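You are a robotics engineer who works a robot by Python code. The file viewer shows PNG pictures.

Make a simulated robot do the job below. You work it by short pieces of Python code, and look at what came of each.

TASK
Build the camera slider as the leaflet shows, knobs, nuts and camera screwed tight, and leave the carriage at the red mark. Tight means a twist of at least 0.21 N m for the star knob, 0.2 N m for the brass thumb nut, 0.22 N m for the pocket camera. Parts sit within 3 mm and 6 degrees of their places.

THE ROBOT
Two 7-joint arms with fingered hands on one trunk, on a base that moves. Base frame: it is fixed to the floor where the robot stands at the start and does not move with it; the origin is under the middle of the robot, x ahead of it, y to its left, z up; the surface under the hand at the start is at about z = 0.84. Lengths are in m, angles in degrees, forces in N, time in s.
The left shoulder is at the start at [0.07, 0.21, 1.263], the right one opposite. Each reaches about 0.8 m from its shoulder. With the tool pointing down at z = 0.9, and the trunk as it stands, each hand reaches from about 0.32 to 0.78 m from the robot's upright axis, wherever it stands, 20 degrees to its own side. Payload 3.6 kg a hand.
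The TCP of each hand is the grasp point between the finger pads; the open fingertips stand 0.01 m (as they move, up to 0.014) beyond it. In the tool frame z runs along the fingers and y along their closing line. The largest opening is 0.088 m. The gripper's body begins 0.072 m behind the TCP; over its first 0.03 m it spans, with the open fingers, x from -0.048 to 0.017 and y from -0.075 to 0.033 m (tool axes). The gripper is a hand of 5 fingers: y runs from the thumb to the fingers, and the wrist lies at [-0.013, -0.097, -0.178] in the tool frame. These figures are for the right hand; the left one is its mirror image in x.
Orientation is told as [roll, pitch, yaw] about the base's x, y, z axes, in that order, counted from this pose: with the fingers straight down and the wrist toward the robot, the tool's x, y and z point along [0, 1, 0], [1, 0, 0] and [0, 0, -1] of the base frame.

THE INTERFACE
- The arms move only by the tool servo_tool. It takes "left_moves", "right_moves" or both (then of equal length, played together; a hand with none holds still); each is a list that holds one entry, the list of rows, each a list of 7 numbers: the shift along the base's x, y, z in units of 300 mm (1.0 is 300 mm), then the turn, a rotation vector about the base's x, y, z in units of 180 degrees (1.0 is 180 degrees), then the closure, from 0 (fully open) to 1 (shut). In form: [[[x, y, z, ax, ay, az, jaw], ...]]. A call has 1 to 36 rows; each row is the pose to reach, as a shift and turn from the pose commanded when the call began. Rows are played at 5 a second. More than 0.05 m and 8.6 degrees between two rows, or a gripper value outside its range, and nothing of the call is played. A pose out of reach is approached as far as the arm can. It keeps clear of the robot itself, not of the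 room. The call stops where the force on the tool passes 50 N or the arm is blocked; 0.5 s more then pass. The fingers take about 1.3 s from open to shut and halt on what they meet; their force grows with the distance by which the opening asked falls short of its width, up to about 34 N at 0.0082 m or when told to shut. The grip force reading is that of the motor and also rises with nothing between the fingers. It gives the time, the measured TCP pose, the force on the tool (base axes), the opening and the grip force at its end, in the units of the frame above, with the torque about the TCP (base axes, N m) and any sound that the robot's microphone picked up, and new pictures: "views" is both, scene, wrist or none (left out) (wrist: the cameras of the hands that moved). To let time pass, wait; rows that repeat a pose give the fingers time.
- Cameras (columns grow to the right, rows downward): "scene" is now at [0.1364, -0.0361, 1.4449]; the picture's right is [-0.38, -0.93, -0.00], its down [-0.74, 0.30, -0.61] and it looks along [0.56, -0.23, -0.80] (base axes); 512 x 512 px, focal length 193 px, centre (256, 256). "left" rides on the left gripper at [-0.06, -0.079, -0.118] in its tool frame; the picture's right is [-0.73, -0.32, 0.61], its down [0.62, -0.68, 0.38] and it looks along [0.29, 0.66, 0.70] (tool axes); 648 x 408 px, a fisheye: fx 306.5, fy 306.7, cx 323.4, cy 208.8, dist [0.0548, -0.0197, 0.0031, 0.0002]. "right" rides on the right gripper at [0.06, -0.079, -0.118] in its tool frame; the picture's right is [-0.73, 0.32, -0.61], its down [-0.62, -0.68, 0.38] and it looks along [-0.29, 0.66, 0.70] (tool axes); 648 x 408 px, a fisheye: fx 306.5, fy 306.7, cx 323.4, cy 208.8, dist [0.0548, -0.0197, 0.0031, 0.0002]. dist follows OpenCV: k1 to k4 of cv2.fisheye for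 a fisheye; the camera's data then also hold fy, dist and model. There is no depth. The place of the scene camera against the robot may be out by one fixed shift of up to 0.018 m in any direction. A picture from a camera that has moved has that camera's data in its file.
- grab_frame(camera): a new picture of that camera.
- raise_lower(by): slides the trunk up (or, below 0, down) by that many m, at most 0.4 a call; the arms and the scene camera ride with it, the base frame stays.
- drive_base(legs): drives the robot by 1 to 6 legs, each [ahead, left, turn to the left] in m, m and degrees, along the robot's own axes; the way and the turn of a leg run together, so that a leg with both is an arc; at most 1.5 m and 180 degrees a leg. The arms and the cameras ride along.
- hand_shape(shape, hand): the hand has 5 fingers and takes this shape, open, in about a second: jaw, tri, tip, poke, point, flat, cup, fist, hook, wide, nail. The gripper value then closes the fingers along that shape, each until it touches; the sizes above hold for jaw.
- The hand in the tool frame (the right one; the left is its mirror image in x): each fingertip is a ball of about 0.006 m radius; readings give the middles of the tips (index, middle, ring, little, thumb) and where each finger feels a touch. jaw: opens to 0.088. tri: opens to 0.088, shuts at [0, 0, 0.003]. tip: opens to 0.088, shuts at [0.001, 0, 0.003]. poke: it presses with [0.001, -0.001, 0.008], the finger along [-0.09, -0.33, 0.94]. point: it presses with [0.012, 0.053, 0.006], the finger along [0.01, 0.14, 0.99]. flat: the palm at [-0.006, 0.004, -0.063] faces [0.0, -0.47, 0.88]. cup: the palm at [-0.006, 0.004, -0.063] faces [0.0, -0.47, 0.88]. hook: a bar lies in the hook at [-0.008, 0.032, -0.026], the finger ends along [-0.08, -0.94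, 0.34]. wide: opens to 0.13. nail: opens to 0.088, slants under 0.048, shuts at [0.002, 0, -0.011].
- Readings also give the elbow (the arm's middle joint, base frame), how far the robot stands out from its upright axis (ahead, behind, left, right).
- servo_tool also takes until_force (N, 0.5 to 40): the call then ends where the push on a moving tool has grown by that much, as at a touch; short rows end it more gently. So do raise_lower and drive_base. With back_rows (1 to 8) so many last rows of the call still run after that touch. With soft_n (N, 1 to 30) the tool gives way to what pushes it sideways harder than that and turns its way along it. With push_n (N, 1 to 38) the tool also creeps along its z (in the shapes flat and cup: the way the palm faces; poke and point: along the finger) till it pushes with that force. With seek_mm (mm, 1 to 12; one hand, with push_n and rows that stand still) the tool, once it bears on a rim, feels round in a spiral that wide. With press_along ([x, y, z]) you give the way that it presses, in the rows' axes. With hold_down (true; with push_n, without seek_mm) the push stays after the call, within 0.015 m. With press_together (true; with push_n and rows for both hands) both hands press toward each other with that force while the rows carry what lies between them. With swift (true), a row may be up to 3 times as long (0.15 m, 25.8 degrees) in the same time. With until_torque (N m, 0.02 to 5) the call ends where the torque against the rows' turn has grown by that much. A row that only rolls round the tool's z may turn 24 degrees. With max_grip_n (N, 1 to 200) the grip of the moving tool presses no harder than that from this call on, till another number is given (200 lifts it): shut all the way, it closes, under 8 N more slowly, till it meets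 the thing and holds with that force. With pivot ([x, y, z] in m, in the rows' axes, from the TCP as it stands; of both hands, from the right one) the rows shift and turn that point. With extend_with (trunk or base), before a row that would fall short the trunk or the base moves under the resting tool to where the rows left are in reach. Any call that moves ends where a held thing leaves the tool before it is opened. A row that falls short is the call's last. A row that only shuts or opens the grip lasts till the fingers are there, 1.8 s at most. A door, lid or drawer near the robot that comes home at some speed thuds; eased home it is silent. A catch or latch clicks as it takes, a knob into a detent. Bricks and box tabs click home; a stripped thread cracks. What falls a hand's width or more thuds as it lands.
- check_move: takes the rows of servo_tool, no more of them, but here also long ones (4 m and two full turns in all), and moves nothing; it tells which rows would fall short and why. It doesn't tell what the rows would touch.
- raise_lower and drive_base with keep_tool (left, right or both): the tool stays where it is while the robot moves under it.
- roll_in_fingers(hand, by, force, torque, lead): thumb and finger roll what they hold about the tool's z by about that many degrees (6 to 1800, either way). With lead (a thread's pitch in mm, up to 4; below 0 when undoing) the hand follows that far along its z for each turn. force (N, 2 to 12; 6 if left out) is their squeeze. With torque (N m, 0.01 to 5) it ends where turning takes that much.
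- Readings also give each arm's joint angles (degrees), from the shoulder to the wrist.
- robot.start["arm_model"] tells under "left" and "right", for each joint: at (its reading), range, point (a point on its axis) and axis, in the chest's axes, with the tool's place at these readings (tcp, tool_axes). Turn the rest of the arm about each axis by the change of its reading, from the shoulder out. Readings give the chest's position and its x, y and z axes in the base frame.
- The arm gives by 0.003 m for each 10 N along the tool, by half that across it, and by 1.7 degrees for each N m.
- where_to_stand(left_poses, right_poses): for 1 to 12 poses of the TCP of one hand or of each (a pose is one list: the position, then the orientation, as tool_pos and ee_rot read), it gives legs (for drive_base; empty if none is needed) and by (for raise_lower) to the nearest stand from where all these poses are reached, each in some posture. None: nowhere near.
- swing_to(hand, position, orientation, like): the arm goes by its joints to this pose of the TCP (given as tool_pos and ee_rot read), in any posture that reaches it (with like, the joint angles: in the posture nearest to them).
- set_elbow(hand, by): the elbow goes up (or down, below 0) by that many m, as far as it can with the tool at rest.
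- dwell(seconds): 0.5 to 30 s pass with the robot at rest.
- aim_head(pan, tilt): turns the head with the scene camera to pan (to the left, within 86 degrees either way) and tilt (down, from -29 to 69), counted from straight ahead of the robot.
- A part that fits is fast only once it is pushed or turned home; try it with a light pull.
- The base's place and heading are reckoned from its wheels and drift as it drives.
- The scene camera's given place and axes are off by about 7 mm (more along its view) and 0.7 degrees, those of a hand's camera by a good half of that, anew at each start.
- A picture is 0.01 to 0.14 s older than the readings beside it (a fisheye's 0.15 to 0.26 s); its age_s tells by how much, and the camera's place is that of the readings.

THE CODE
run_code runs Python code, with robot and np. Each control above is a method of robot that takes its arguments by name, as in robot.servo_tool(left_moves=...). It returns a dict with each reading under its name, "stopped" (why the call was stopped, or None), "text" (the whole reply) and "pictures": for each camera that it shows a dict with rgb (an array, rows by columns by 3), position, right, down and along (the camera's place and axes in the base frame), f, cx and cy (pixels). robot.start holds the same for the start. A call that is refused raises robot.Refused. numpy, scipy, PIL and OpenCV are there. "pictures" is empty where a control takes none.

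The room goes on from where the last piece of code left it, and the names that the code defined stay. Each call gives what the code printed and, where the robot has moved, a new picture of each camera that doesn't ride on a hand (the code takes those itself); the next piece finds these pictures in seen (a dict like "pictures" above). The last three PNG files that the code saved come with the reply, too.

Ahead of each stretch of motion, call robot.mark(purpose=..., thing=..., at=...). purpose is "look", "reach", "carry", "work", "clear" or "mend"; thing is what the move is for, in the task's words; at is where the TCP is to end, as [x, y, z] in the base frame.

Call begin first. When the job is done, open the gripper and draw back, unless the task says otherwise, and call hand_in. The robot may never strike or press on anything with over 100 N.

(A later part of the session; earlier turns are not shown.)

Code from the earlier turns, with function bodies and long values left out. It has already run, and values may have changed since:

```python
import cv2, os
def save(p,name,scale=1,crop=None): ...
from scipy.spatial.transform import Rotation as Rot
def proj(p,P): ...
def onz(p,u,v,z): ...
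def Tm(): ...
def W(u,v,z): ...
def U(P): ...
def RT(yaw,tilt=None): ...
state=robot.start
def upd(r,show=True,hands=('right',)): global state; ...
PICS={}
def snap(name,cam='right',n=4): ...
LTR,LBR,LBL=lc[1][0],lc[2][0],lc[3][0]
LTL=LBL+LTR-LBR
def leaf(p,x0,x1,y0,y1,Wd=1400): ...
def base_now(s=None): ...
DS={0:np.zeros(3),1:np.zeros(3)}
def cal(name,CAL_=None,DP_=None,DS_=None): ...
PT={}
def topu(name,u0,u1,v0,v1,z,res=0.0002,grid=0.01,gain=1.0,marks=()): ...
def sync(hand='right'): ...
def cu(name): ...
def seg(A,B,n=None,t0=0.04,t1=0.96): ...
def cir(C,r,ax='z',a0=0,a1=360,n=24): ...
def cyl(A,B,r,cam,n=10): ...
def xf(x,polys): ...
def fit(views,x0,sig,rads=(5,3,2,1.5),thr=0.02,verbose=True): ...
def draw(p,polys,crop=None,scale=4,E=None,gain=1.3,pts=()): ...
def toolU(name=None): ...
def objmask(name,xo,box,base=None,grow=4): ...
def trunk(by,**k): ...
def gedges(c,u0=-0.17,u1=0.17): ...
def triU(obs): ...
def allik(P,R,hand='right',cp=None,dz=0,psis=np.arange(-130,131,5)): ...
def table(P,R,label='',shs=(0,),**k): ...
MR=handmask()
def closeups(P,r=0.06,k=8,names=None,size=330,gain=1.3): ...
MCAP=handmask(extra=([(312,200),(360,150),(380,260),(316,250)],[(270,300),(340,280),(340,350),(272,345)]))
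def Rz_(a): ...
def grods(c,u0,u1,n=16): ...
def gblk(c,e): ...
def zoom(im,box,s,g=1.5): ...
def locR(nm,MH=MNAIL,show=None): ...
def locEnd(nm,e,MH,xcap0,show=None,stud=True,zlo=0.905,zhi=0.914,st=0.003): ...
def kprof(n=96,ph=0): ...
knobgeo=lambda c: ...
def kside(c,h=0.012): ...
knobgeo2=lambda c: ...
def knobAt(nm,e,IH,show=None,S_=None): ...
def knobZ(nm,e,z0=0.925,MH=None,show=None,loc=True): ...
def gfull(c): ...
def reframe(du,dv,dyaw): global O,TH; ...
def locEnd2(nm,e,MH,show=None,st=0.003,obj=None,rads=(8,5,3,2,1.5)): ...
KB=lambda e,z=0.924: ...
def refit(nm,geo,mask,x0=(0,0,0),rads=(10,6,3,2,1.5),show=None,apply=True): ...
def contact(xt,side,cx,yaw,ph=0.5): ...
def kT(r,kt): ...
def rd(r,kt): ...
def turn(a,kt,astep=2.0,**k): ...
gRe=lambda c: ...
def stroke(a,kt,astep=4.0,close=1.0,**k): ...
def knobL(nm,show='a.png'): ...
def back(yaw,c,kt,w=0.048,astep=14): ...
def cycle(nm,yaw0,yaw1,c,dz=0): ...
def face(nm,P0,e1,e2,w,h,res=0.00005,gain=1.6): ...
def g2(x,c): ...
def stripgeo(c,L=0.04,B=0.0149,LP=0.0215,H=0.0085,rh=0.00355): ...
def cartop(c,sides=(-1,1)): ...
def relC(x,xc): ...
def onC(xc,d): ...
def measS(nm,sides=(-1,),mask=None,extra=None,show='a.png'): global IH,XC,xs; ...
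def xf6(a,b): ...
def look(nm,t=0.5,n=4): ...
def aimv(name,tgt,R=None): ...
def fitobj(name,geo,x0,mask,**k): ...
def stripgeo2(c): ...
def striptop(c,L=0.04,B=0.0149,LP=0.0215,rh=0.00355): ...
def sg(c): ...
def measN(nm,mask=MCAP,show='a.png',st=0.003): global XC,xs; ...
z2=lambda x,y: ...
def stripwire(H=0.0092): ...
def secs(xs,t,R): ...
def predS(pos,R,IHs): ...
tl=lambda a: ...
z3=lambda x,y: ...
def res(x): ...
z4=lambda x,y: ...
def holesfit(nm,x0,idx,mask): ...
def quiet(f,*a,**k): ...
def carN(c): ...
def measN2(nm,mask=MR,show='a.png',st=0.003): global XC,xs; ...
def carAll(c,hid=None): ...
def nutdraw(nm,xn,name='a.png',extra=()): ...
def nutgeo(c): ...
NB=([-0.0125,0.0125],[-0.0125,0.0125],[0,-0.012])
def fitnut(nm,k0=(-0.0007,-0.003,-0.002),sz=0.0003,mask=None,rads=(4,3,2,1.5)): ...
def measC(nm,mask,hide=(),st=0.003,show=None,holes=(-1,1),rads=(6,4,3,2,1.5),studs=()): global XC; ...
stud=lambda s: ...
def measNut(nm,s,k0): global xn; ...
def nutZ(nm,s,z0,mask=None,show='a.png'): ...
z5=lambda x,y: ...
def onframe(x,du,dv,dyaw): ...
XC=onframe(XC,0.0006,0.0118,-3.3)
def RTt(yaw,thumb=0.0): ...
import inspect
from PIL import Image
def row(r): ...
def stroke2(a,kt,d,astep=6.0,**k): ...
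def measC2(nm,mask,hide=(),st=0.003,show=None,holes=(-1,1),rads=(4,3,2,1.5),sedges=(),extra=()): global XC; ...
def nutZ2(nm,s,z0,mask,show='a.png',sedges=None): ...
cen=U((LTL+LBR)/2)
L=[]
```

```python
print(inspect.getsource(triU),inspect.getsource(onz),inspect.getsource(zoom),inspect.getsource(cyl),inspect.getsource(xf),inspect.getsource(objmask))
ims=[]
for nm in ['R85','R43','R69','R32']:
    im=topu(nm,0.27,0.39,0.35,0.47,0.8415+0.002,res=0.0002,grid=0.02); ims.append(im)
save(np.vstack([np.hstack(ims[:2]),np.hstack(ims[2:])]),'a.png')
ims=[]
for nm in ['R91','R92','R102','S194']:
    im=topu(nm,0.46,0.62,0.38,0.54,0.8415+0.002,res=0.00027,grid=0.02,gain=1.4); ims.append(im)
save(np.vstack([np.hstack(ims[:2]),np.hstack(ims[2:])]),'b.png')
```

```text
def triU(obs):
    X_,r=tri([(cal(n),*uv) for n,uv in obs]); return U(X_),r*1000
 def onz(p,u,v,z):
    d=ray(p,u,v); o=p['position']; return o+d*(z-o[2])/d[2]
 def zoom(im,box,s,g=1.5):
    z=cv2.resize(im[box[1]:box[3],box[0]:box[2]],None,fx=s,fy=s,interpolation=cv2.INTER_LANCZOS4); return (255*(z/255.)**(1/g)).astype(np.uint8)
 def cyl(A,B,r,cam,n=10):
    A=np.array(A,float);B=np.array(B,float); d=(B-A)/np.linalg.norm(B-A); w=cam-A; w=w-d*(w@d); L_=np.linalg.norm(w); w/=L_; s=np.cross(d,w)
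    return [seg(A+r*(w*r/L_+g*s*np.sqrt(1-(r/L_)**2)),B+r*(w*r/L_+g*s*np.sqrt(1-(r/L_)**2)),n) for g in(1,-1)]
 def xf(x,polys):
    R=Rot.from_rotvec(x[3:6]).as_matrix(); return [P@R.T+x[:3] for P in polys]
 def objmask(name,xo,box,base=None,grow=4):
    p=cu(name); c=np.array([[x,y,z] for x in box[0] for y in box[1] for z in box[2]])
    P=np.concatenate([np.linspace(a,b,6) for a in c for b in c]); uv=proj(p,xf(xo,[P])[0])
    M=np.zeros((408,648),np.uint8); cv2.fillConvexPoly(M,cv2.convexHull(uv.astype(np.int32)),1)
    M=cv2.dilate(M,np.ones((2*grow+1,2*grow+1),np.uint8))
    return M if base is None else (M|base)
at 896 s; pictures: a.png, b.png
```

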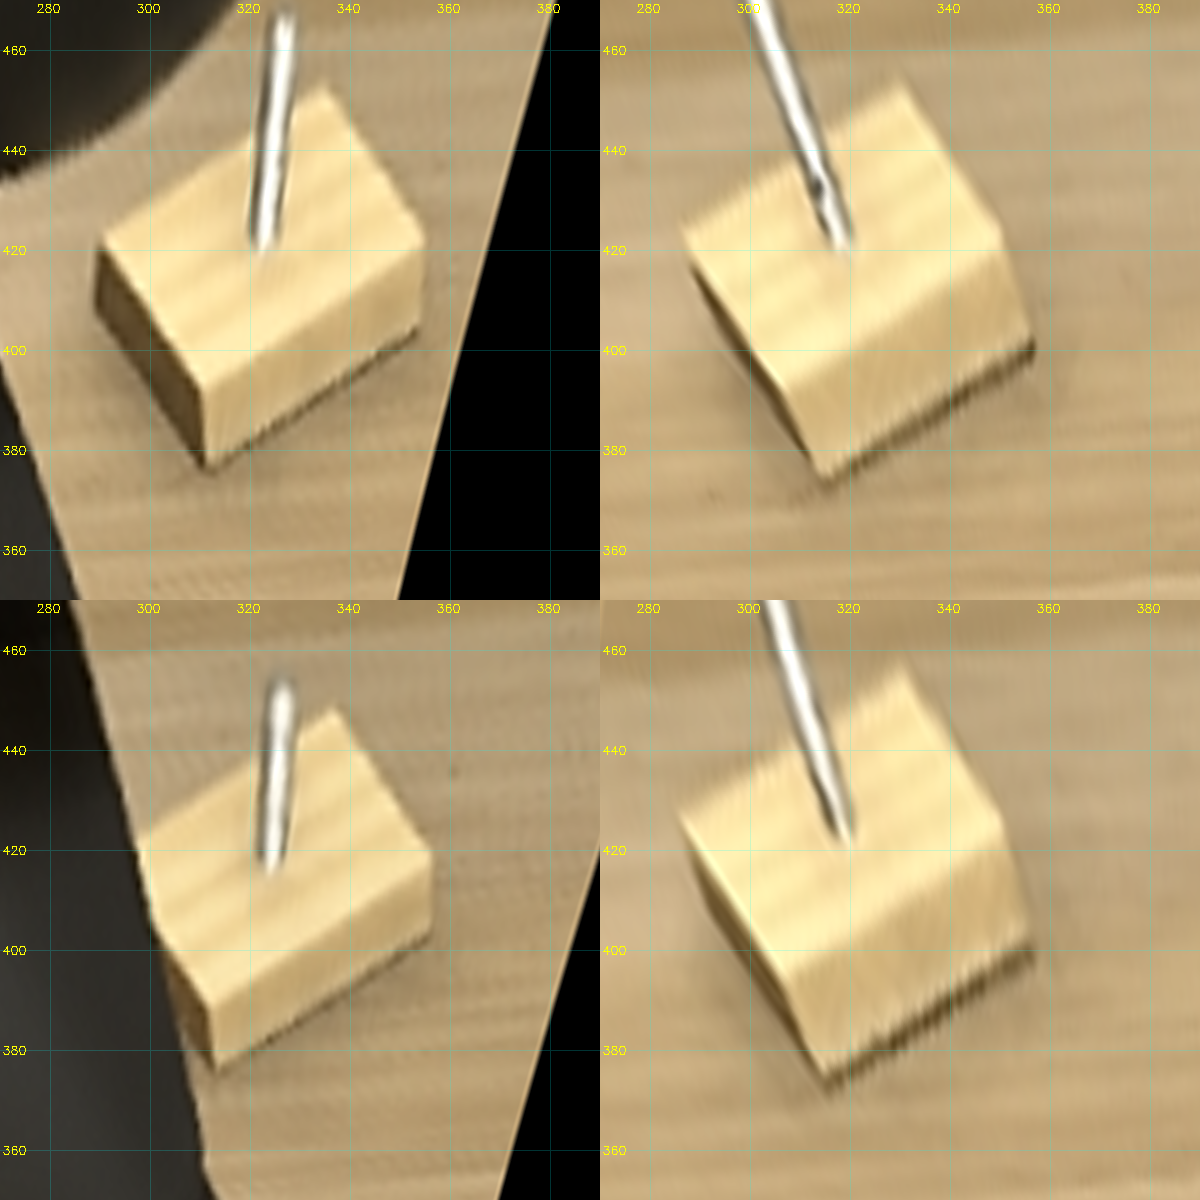

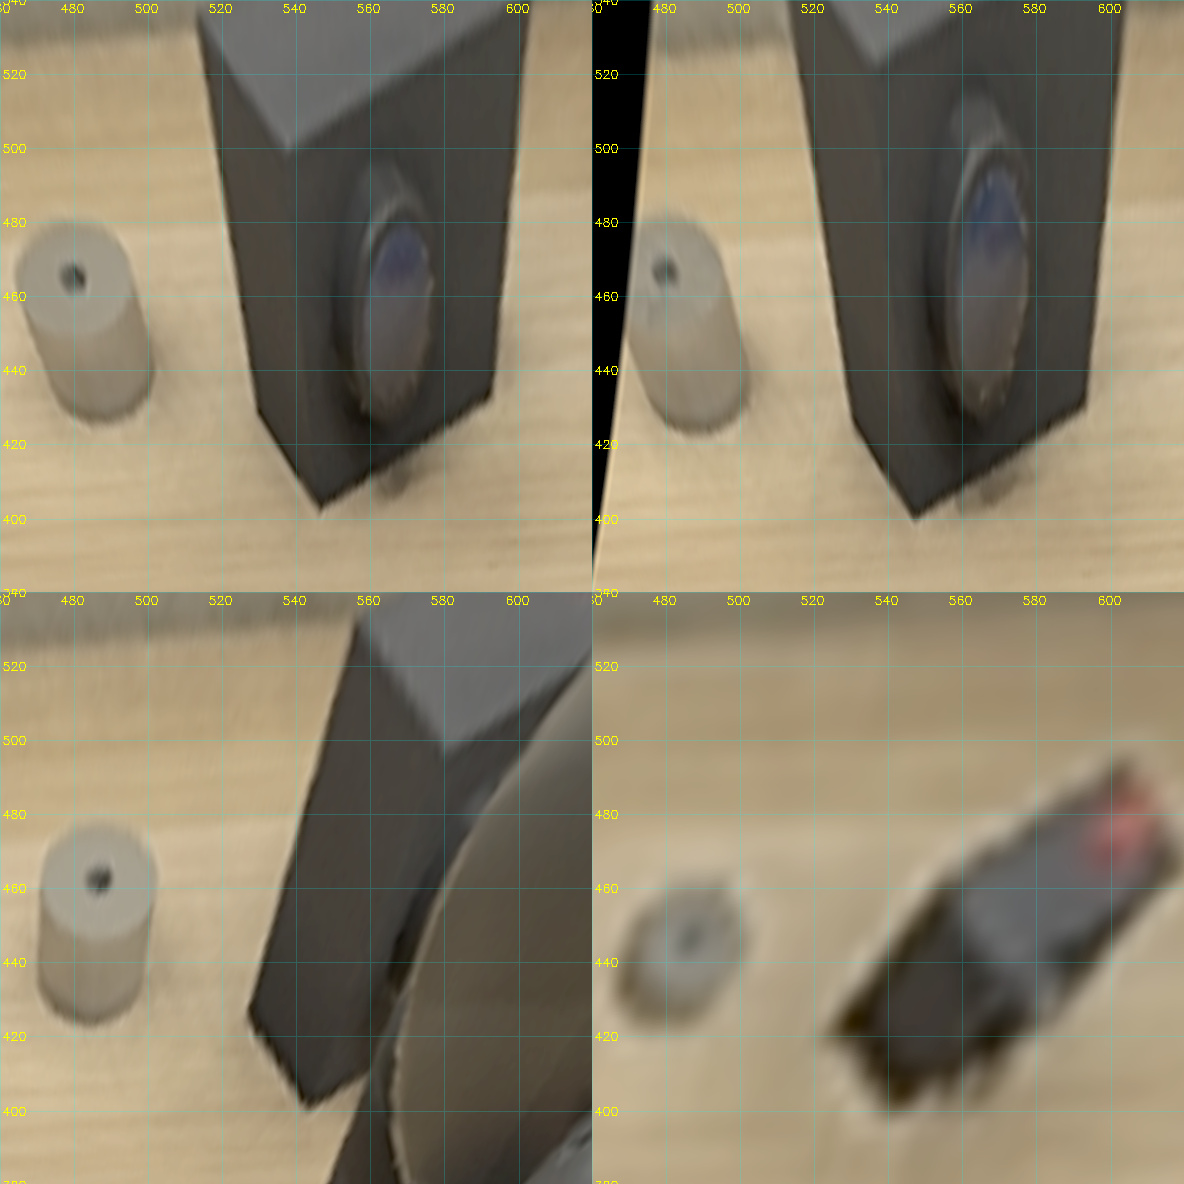

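```python
def polyedges(V,Fc,c,n=14,trim=0.08,skip=()):
    """visible edges of a convex polyhedron as seen from c"""
    cen=V.mean(0); vis=[]
    for f in Fc:
        nn=np.cross(V[f[1]]-V[f[0]],V[f[2]]-V[f[0]]); nn/=np.linalg.norm(nn); m=V[list(f)].mean(0)
        if nn@(m-cen)<0: nn=-nn
        vis.append(nn@(c-m)/np.linalg.norm(c-m))
    Ed=[]
    for f,v in zip(Fc,vis):
        if v>0.06:
            for a,b in zip(f,f[1:]+f[:1]):
                e=(min(a,b),max(a,b))
                if e not in Ed and e not in skip: Ed.append(e)
    return Ed
BF=[(0,1,2,3),(4,5,6,7),(0,1,5,4),(1,2,6,5),(2,3,7,6),(3,0,4,7)]
def boxV(L,Wb,Wt,H): return np.array([[-L/2,-Wb/2,0],[L/2,-Wb/2,0],[L/2,Wb/2,0],[-L/2,Wb/2,0],[-L/2,-Wt/2,H],[L/2,-Wt/2,H],[L/2,Wt/2,H],[-L/2,Wt/2,H]])
def edgs(V,Ed,n=14,t=0.08): return [seg(V[a]+(V[b]-V[a])*t,V[b]+(V[a]-V[b])*t,n) for a,b in Ed]
def loc(x,c): return Rot.from_rotvec(x[3:6]).inv().apply(c-x[:3])
def plategeo(d,c,Ed=None,stud=True):
    V=boxV(*d[:4]); Ed=polyedges(V,BF,c) if Ed is None else Ed; G=edgs(V,Ed)
    if stud: G+=cyl((0,0,d[3]+0.002),(0,0,d[3]+d[4]-0.001),d[5],c,8)+[cir((0,0,d[3]+d[4]),d[5]-0.0003,n=12)]
    return G
def multifit(names,geo,x0,d0,sd0,edf,masks=None,rads=(6,4,3,2,1.5),sx=[0.004,0.004,0.0015,0.003,0.003,0.06],thr=0.008,so=0.0015):
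    nd=len(d0); views=[]
    for i,nm in enumerate(names):
        p=cu(nm); c=loc(x0,p['position']); Ed=edf(d0,c)
        def gf(z,cc,i=i,c=c,Ed=Ed):
            x=z[:6].copy(); x[:3]+=z[6+nd+3*i:9+nd+3*i]; return xf(x,geo(z[6:6+nd],c,Ed))
        views.append((lambda z,p=p:p,gf,MR if masks is None else masks[i]))
    z,sd,E=fit(views,np.r_[x0,d0,np.zeros(3*len(names))],list(sx)+list(sd0)+[so]*3*len(names),rads=rads,thr=thr)
    print('pose',(z[:3]*1000).round(1),np.degrees(z[3:6]).round(1),'dims',(z[6:6+nd]*1000).round(2),'sd',(sd[6:6+nd]*1000).round(2))
    ims=[cv2.resize(draw(v[0](z),v[1](z,None),E=e),(560,560)) for v,e in zip(views,E)]
    while len(ims)%3: ims.append(ims[0]*0)
    return z[:6],z[6:6+nd],np.vstack([np.hstack(ims[i:i+3]) for i in range(0,len(ims),3)])
XP,DPL,im=multifit(['R85','R43','R69','R32','R76','R42'],plategeo,np.r_[0.322,0.406,0.8425,0,0,np.radians(33)],np.array([0.05,0.047,0.035,0.009,0.022,0.003]),[0.002,0.003,0.003,0.002,0.004,0.0003],lambda d,c:polyedges(boxV(*d[:4]),BF,c),rads=(5,3,2,1.5)); save(im,'a.png')
def camgeo(d,c,Ed=None):
    V=boxV(d[0],d[1],d[1],d[2]); Ed=polyedges(V,BF,c) if Ed is None else Ed; return edgs(V,Ed)
XK,DK,im=multifit(['R91','R92','R102','R96','R90','R32'],camgeo,np.r_[0.561,0.429,0.8425,0,0,np.radians(33)],np.array([0.056,0.03,0.042]),[0.003,0.003,0.004],lambda d,c:polyedges(boxV(d[0],d[1],d[1],d[2]),BF,c)); save(im,'b.png')
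```

```text
fit n 801 med|e| 0.15 inl 0.94
pose [322.8 408.3 842.1] [ 0.2 -0.1 33.5] dims [51.57 39.51 35.48  8.2  20.09  1.35] sd [0.32 0.41 0.3  0.13 0.19 0.06]
fit n 617 med|e| 0.11 inl 0.99
pose [560.5 432.8 841.7] [ 0.3 -0.  32.9] dims [56.53 31.17 40.99] sd [0.36 0.24 0.26]
at 896 s; pictures: a.png, b.png
```

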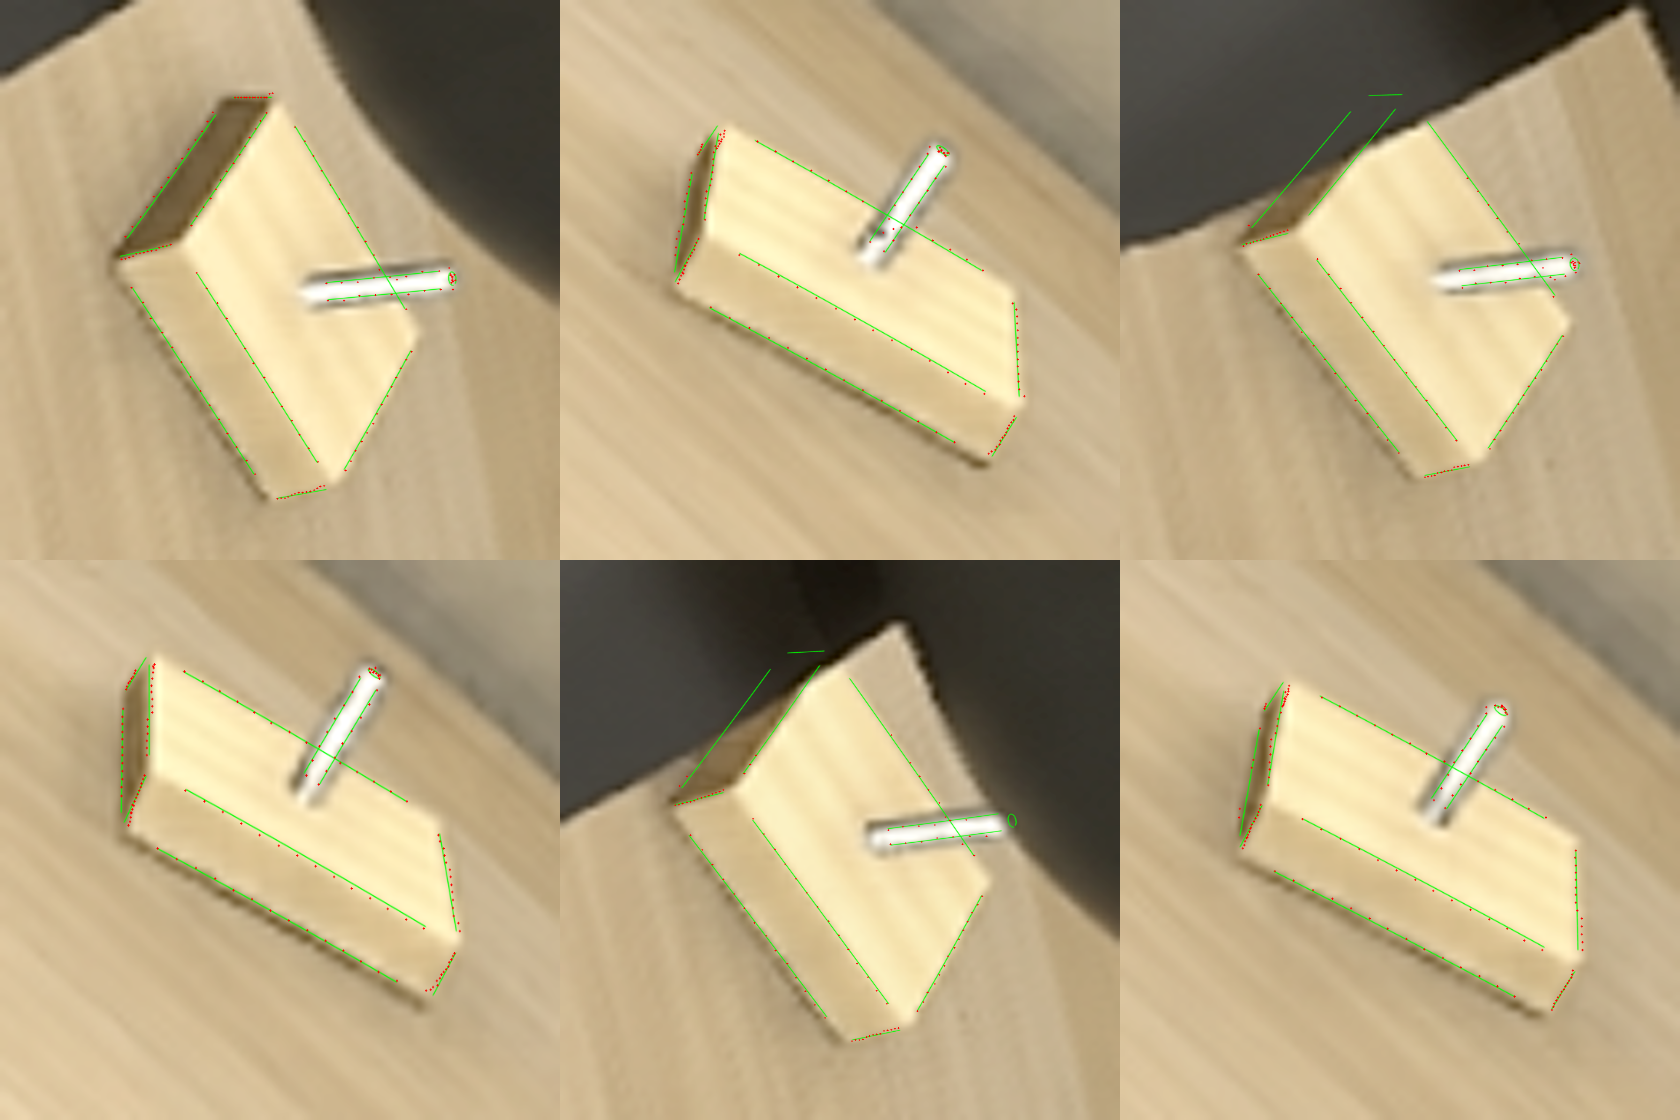

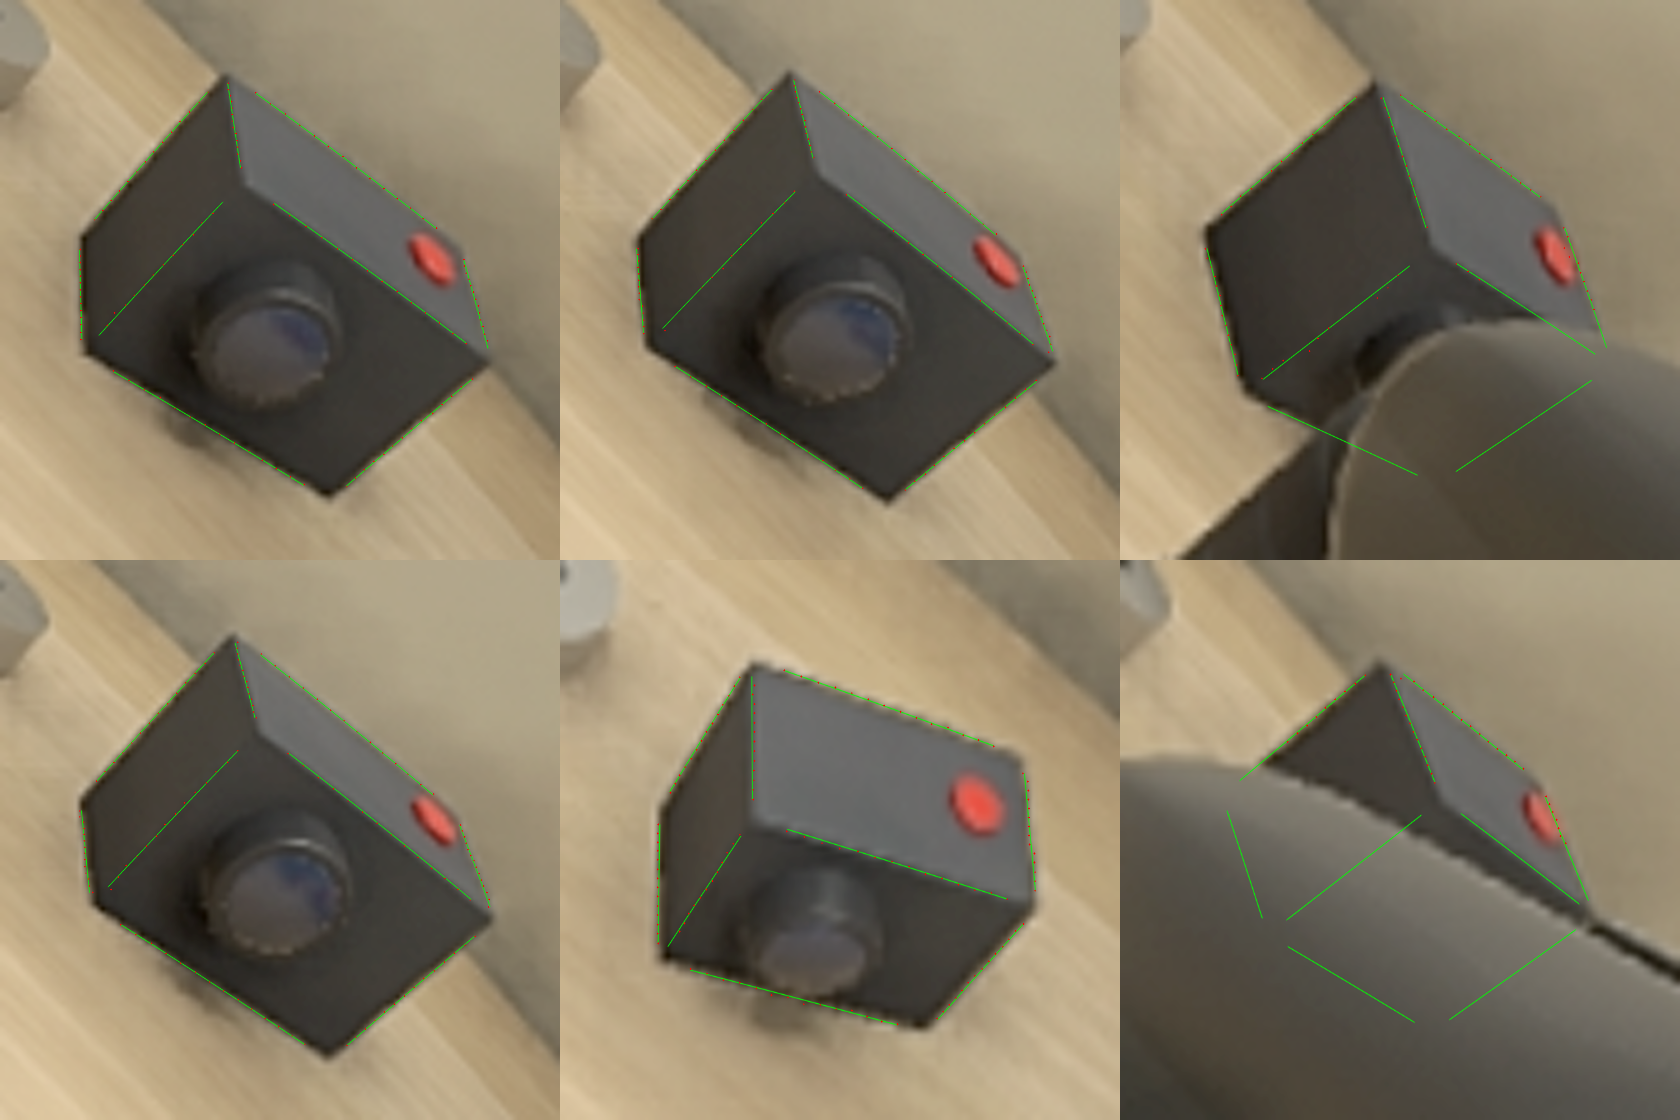

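```python
c0,Rc0=base_now()
def standcp(du,dv,dh,dz):
    return c0+Tm()@np.array([du,dv,dz]),Rz_(dh)@Rc0
def bestmg(P,R,cp,wb=(0,),ps=(-70,20)):
    o=allik(P,R,cp=cp,psis=np.arange(ps[0],ps[1]+1,10)); g=[x for x in o if x[1]==0 and x[2] in wb]
    if not g: return -99,None
    b=max(g,key=lambda x:x[3]); return b[3],b
tg={'pin2':(W(0.464,0.258,0.878),[0,20,40]),'plate':(W(0.323,0.408,0.852),[-56.5]),'spacer':(W(0.486,0.44,0.852),[-40,-20,0]),'cam':(W(0.5605,0.433,0.872),[-57])}
for du,dv,dh,dz in [(0.15,0.02,0,-0.1),(0.2,0.03,0,-0.1),(0.2,0.03,-10,-0.1),(0.2,0.03,0,-0.05),(0.25,0.04,0,0),(0.25,0.04,0,-0.1),(0.2,0.06,0,0),(0.12,0.04,0,-0.15),(0.2,0.03,10,-0.05)]:
    cp=standcp(du,dv,dh,dz); s=''
    for k,(P,ys) in tg.items(): s+=' %s '%k+'/'.join('%d'%bestmg(P,RT(y),cp,(0,1))[0] for y in ys)
    s2=' '.join('%d'%bestmg(W(-0.03,0,0.955),RT(y),cp)[0] for y in range(-20,241,20))
    print((du,dv,dh,dz),s,'| car -20..240:',s2)
```

```text
(0.15, 0.02, 0, -0.1)  pin2 41/46/54 plate 14 spacer 21/31/25 cam -99 | car -20..240: -27 -18 -12 -6 9 26 35 39 31 18 4 -8 -19 -27
(0.2, 0.03, 0, -0.1)  pin2 35/40/47 plate 12 spacer 32/42/41 cam 26 | car -20..240: -25 -16 -10 -6 9 25 37 35 30 16 1 -12 -23 -31
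(0.2, 0.03, -10, -0.1)  pin2 32/46/52 plate -99 spacer -99/12/-99 cam -99 | car -20..240: -20 -15 -10 -4 11 24 25 22 17 9 -7 -99 -99 -99
(0.2, 0.03, 0, -0.05)  pin2 39/47/54 plate -99 spacer -99/23/19 cam -99 | car -20..240: -15 -11 -4 0 12 27 36 34 29 16 1 -12 -99 -99
(0.25, 0.04, 0, 0)  pin2 37/52/58 plate -99 spacer -99/-99/-99 cam -99 | car -20..240: -15 -7 0 5 18 25 25 22 16 5 -99 -99 -99 -99
(0.25, 0.04, 0, -0.1)  pin2 27/36/41 plate -99 spacer 27/40/49 cam 20 | car -20..240: -22 -17 -11 -4 10 26 28 26 21 13 -4 -99 -99 -99
(0.2, 0.06, 0, 0)  pin2 40/50/56 plate -99 spacer -99/22/18 cam -99 | car -20..240: -14 -6 0 5 12 26 34 32 27 18 3 -9 -99 -99
(0.12, 0.04, 0, -0.15)  pin2 27/29/30 plate 7 spacer 33/42/48 cam 27 | car -20..240: -40 -31 -26 -11 5 18 23 30 34 22 8 -4 -15 -24
(0.2, 0.03, 10, -0.05)  pin2 40/34/35 plate 16 spacer 35/41/38 cam 28 | car -20..240: -24 -13 -5 -1 10 26 39 43 36 23 9 -4 -15 -23
at 896 s; pictures: none, as the robot has not moved
```

```python
ims=[np.array(Image.fromarray(PICS[n]['rgb']).resize((700,700),Image.LANCZOS)) for n in ['S0','S1','S2','S3','S4','S5']]
save(np.vstack([np.hstack(ims[:3]),np.hstack(ims[3:])]),'a.png')
save(np.hstack([topu(n,-0.5,1.0,-0.9,0.5,0.0,res=0.002,grid=0.1,gain=1.4) for n in ['S194','S0']]),'b.png')
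print(U(PICS['S194']['position']))
```

```text
[ 0.0314 -0.2193  1.5438]
at 896 s; pictures: b.png
```

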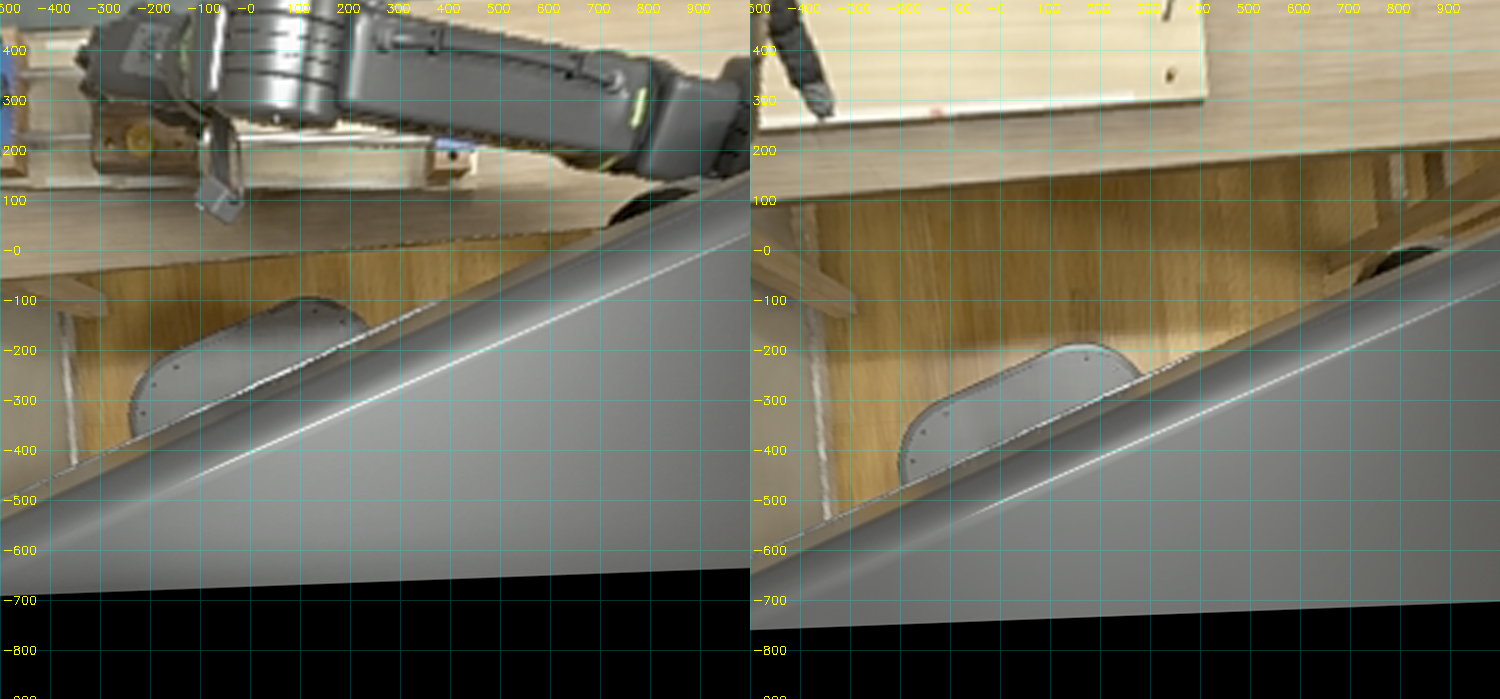

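```python
for du,dv,dh,dz in [(0.2,0.04,10,0),(0.2,0.04,15,0),(0.2,0.04,10,-0.04),(0.2,0.04,10,-0.06),(0.18,0.04,10,-0.06),(0.2,0.04,15,-0.04),(0.2,0.04,5,-0.07),(0.23,0.045,15,-0.03)]:
    cp=standcp(du,dv,dh,dz); s=''
    for k,(P,ys) in tg.items(): s+=' %s '%k+'/'.join('%d'%bestmg(P,RT(y),cp,(0,1))[0] for y in ys)
    s2=' '.join('%d'%bestmg(W(-0.03,0,0.955),RT(y),cp)[0] for y in range(20,221,20))
    print((du,dv,dh,dz),s,'| car 20..220:',s2)
cp=standcp(0.2,0.04,10,-0.06)
for k,(P,ys) in tg.items():
    for y in ys: table(P,RT(y),k+str(y),cp=cp)
for y in (60,90,120,150,180): table(W(-0.03,0,0.955),RT(y),'car%d'%y,cp=cp)
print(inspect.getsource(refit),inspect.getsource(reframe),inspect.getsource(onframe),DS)
```

```text
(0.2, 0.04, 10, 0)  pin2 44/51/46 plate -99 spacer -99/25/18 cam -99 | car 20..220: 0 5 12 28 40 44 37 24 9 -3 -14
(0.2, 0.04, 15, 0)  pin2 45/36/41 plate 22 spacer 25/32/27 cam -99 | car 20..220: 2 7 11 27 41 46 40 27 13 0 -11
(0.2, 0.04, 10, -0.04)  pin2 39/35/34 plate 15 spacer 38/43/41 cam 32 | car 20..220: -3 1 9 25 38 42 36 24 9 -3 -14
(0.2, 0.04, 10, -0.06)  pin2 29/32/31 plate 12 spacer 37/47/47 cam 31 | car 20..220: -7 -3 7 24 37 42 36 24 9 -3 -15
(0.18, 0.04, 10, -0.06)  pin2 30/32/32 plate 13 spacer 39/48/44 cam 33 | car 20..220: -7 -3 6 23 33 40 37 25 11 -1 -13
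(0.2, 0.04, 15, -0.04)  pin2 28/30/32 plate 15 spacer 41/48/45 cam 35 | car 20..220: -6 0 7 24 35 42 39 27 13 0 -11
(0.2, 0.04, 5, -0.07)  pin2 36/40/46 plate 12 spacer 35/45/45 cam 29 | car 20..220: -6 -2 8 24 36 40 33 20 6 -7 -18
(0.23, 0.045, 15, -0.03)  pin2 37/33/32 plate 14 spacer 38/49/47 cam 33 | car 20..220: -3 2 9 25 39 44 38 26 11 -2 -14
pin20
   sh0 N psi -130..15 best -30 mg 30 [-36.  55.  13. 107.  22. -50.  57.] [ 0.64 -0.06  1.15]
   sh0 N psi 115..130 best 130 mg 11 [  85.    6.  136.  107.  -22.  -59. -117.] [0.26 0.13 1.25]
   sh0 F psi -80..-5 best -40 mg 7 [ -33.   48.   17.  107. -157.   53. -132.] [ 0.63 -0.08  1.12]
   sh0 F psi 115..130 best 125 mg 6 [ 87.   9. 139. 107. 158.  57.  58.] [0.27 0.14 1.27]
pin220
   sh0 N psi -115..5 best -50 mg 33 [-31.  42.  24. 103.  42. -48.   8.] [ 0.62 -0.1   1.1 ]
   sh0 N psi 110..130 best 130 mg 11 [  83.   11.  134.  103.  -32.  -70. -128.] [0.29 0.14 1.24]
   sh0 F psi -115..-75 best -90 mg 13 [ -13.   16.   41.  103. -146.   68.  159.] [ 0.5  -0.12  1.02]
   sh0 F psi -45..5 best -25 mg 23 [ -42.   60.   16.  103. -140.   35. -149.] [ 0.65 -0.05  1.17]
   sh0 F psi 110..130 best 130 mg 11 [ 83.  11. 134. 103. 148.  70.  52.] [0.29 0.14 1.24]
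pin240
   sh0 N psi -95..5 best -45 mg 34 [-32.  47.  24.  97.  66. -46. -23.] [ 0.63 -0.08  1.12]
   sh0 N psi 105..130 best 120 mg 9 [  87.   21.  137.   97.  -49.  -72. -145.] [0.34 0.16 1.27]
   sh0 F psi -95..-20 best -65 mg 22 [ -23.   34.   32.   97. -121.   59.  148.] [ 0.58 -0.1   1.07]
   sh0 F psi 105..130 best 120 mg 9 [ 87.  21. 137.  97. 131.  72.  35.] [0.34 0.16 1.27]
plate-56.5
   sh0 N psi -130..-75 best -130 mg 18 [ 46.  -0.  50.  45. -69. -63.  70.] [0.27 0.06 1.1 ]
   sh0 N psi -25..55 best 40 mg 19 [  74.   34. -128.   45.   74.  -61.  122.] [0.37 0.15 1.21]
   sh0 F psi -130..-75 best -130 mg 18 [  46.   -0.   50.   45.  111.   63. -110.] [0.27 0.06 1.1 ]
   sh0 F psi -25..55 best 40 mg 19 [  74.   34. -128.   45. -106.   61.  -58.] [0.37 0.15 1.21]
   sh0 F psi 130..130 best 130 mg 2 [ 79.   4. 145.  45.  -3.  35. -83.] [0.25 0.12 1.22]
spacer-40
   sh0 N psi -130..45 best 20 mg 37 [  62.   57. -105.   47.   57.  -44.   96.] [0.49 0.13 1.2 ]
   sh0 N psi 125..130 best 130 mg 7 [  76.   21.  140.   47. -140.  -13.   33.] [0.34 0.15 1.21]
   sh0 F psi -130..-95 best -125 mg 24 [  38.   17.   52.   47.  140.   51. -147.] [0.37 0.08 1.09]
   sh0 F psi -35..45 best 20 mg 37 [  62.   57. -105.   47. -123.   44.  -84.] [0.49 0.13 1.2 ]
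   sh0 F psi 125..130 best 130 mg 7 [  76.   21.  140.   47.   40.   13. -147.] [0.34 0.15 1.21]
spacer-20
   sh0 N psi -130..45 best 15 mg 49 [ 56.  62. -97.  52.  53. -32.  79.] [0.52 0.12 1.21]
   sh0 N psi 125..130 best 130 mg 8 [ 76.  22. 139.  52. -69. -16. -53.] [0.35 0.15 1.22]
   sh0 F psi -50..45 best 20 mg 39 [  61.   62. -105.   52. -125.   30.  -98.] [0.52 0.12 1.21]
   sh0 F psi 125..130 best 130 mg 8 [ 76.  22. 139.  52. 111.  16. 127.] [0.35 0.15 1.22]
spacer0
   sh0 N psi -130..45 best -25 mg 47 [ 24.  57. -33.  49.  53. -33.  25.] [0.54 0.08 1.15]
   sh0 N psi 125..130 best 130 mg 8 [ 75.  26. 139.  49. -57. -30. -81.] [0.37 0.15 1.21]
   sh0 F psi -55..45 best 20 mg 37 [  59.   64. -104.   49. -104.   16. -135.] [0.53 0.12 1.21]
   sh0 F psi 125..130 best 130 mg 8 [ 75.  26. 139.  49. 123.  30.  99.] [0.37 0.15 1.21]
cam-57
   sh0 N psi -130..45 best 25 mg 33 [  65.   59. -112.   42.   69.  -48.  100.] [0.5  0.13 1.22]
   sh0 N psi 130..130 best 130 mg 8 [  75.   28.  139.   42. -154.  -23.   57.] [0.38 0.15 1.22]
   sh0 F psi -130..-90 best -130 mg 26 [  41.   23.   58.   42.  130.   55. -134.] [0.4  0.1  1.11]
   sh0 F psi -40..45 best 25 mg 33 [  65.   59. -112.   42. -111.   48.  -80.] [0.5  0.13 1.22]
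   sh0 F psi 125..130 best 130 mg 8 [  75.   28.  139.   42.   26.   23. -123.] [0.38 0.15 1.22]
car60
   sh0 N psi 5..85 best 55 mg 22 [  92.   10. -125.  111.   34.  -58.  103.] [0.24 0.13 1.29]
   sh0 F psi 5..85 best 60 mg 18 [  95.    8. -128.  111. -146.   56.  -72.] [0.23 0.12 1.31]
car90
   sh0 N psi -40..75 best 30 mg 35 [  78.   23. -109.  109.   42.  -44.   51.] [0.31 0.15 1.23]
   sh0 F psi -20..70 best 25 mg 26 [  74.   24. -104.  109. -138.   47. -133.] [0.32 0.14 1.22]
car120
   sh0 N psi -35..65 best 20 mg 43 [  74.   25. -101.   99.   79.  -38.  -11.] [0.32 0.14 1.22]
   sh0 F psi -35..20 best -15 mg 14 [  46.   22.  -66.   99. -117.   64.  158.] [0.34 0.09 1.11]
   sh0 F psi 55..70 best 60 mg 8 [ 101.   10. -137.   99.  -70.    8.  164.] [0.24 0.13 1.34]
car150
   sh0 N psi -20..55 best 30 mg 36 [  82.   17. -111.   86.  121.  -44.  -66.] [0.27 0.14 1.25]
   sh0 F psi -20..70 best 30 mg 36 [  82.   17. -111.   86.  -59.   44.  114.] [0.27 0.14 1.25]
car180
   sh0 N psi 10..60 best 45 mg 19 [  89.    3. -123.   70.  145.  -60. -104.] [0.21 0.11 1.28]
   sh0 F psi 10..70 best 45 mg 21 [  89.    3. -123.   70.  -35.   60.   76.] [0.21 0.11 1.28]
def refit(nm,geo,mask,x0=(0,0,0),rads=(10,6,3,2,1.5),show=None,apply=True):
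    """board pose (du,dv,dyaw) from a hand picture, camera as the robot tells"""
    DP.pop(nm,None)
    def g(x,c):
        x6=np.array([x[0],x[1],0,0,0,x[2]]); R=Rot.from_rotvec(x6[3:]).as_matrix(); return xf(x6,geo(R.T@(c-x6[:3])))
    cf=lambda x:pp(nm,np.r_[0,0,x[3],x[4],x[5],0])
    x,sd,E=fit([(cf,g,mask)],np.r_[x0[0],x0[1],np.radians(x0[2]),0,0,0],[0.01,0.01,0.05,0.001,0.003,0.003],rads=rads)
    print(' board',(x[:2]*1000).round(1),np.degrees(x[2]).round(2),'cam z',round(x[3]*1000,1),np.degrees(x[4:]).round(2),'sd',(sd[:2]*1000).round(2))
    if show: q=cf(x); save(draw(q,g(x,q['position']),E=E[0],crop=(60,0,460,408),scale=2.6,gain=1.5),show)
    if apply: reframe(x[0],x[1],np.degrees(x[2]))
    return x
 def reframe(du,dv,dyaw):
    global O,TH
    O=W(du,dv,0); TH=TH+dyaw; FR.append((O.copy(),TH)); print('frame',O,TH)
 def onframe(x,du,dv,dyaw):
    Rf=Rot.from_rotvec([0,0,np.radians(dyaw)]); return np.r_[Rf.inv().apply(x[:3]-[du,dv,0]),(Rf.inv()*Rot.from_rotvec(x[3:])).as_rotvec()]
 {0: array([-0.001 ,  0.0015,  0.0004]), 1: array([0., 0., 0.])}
at 896 s; pictures: none, as the robot has not moved
```

```python
robot.mark(purpose='reach',thing='red pin',at=[float(x) for x in PT['pin1']])
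r=robot.drive_base(legs=[[-0.055,-0.196,10]]); upd(r); STAND=2; sync('right'); sync('left')
look('R195'); print(state['robot x, y, heading'],U(state['chest position']),U(state['left_tool_pos']),toolU())
Image.fromarray(PICS['R195']['rgb']).resize((1296,816),Image.LANCZOS).save('a.png')
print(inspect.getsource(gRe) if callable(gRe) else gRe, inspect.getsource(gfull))
```

```text
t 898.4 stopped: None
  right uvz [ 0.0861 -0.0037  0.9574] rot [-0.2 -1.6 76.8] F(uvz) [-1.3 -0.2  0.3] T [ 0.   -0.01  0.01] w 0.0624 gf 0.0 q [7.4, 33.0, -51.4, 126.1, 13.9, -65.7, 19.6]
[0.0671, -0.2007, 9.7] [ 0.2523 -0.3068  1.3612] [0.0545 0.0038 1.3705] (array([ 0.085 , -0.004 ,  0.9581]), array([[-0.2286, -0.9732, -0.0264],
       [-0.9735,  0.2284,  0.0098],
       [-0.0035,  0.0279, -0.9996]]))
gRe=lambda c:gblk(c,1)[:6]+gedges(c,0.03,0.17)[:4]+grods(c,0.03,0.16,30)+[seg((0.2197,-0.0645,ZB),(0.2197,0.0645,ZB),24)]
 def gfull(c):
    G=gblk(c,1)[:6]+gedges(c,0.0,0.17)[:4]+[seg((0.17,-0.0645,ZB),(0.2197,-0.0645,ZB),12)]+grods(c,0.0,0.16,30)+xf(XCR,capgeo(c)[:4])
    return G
at 899 s; pictures: scene, a.png
```

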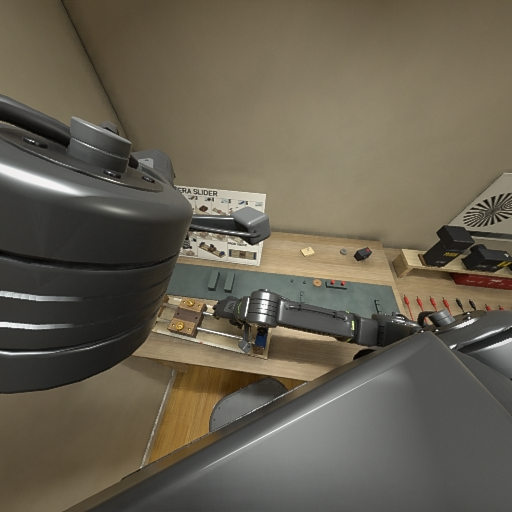

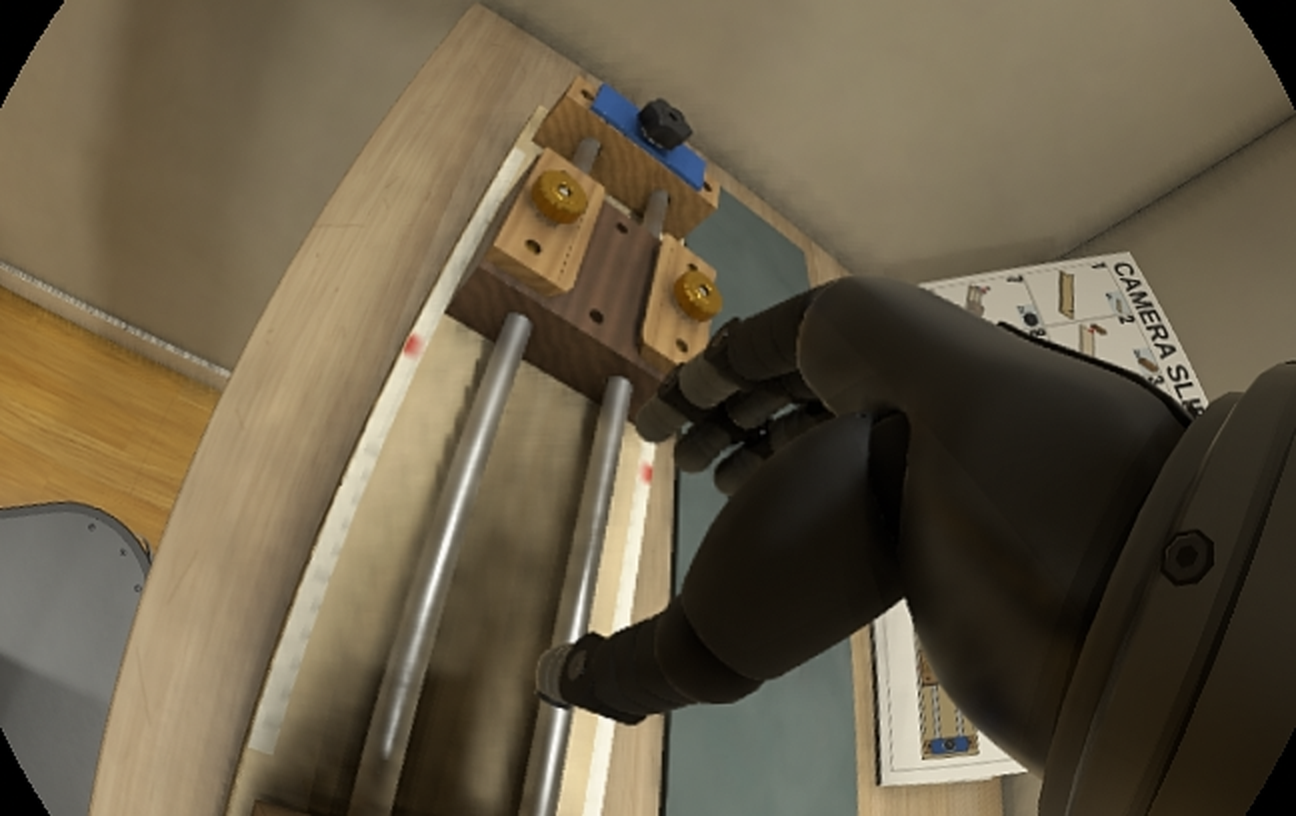

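```python
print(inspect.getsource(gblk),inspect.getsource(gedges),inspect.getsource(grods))
gL=lambda c:gblk(c,-1)[:6]+gedges(c,0.0,0.15)[:4]+grods(c,0.0,0.15,30)
XC0=XC.copy()
measC2('R194',MCAP,[(xf6(XC,np.r_[0,s*0.04,0.0216,0,0,0]),NB) for s in(-1,1)],show='b.png',st=0.005,rads=(8,5,3,2,1.5),sedges=[('n',1)]); XCa=XC.copy()
measC2('R195',MCAP,[(xf6(XC,np.r_[0,s*0.04,0.0216,0,0,0]),NB) for s in(-1,1)],show='c.png',st=0.008,rads=(10,7,5,3,2,1.5),sedges=[('n',1),('f',1)]); XCb=XC.copy()
M=objmask('R195',XC,([-0.046,0.046],[-0.056,0.056],[0.022,-0.036]),MCAP,2)
x=refit('R195',gL,M,show='a.png',apply=False)
```

```text
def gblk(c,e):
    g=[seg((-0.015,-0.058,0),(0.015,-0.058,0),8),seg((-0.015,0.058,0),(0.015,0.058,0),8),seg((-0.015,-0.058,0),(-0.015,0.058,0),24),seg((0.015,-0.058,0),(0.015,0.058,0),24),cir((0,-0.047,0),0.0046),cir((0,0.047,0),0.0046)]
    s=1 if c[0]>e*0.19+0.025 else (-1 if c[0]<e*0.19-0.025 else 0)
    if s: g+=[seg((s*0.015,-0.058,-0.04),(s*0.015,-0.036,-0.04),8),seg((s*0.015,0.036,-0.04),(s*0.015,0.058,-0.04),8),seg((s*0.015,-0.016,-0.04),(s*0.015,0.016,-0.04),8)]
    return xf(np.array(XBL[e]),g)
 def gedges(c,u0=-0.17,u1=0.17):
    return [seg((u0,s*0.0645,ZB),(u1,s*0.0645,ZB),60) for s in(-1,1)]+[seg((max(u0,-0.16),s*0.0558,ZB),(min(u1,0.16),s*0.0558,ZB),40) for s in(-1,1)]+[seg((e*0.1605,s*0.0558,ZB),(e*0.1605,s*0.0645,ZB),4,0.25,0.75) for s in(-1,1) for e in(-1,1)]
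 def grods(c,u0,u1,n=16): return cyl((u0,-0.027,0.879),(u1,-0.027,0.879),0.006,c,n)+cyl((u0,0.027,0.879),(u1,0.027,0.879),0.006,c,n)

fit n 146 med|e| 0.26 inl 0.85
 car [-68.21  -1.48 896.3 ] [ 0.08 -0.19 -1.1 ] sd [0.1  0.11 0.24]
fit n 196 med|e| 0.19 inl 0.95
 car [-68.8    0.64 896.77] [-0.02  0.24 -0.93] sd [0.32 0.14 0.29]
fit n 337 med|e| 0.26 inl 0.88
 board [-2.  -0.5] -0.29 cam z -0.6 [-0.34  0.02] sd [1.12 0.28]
at 899 s; pictures: b.png, c.png, a.png
```

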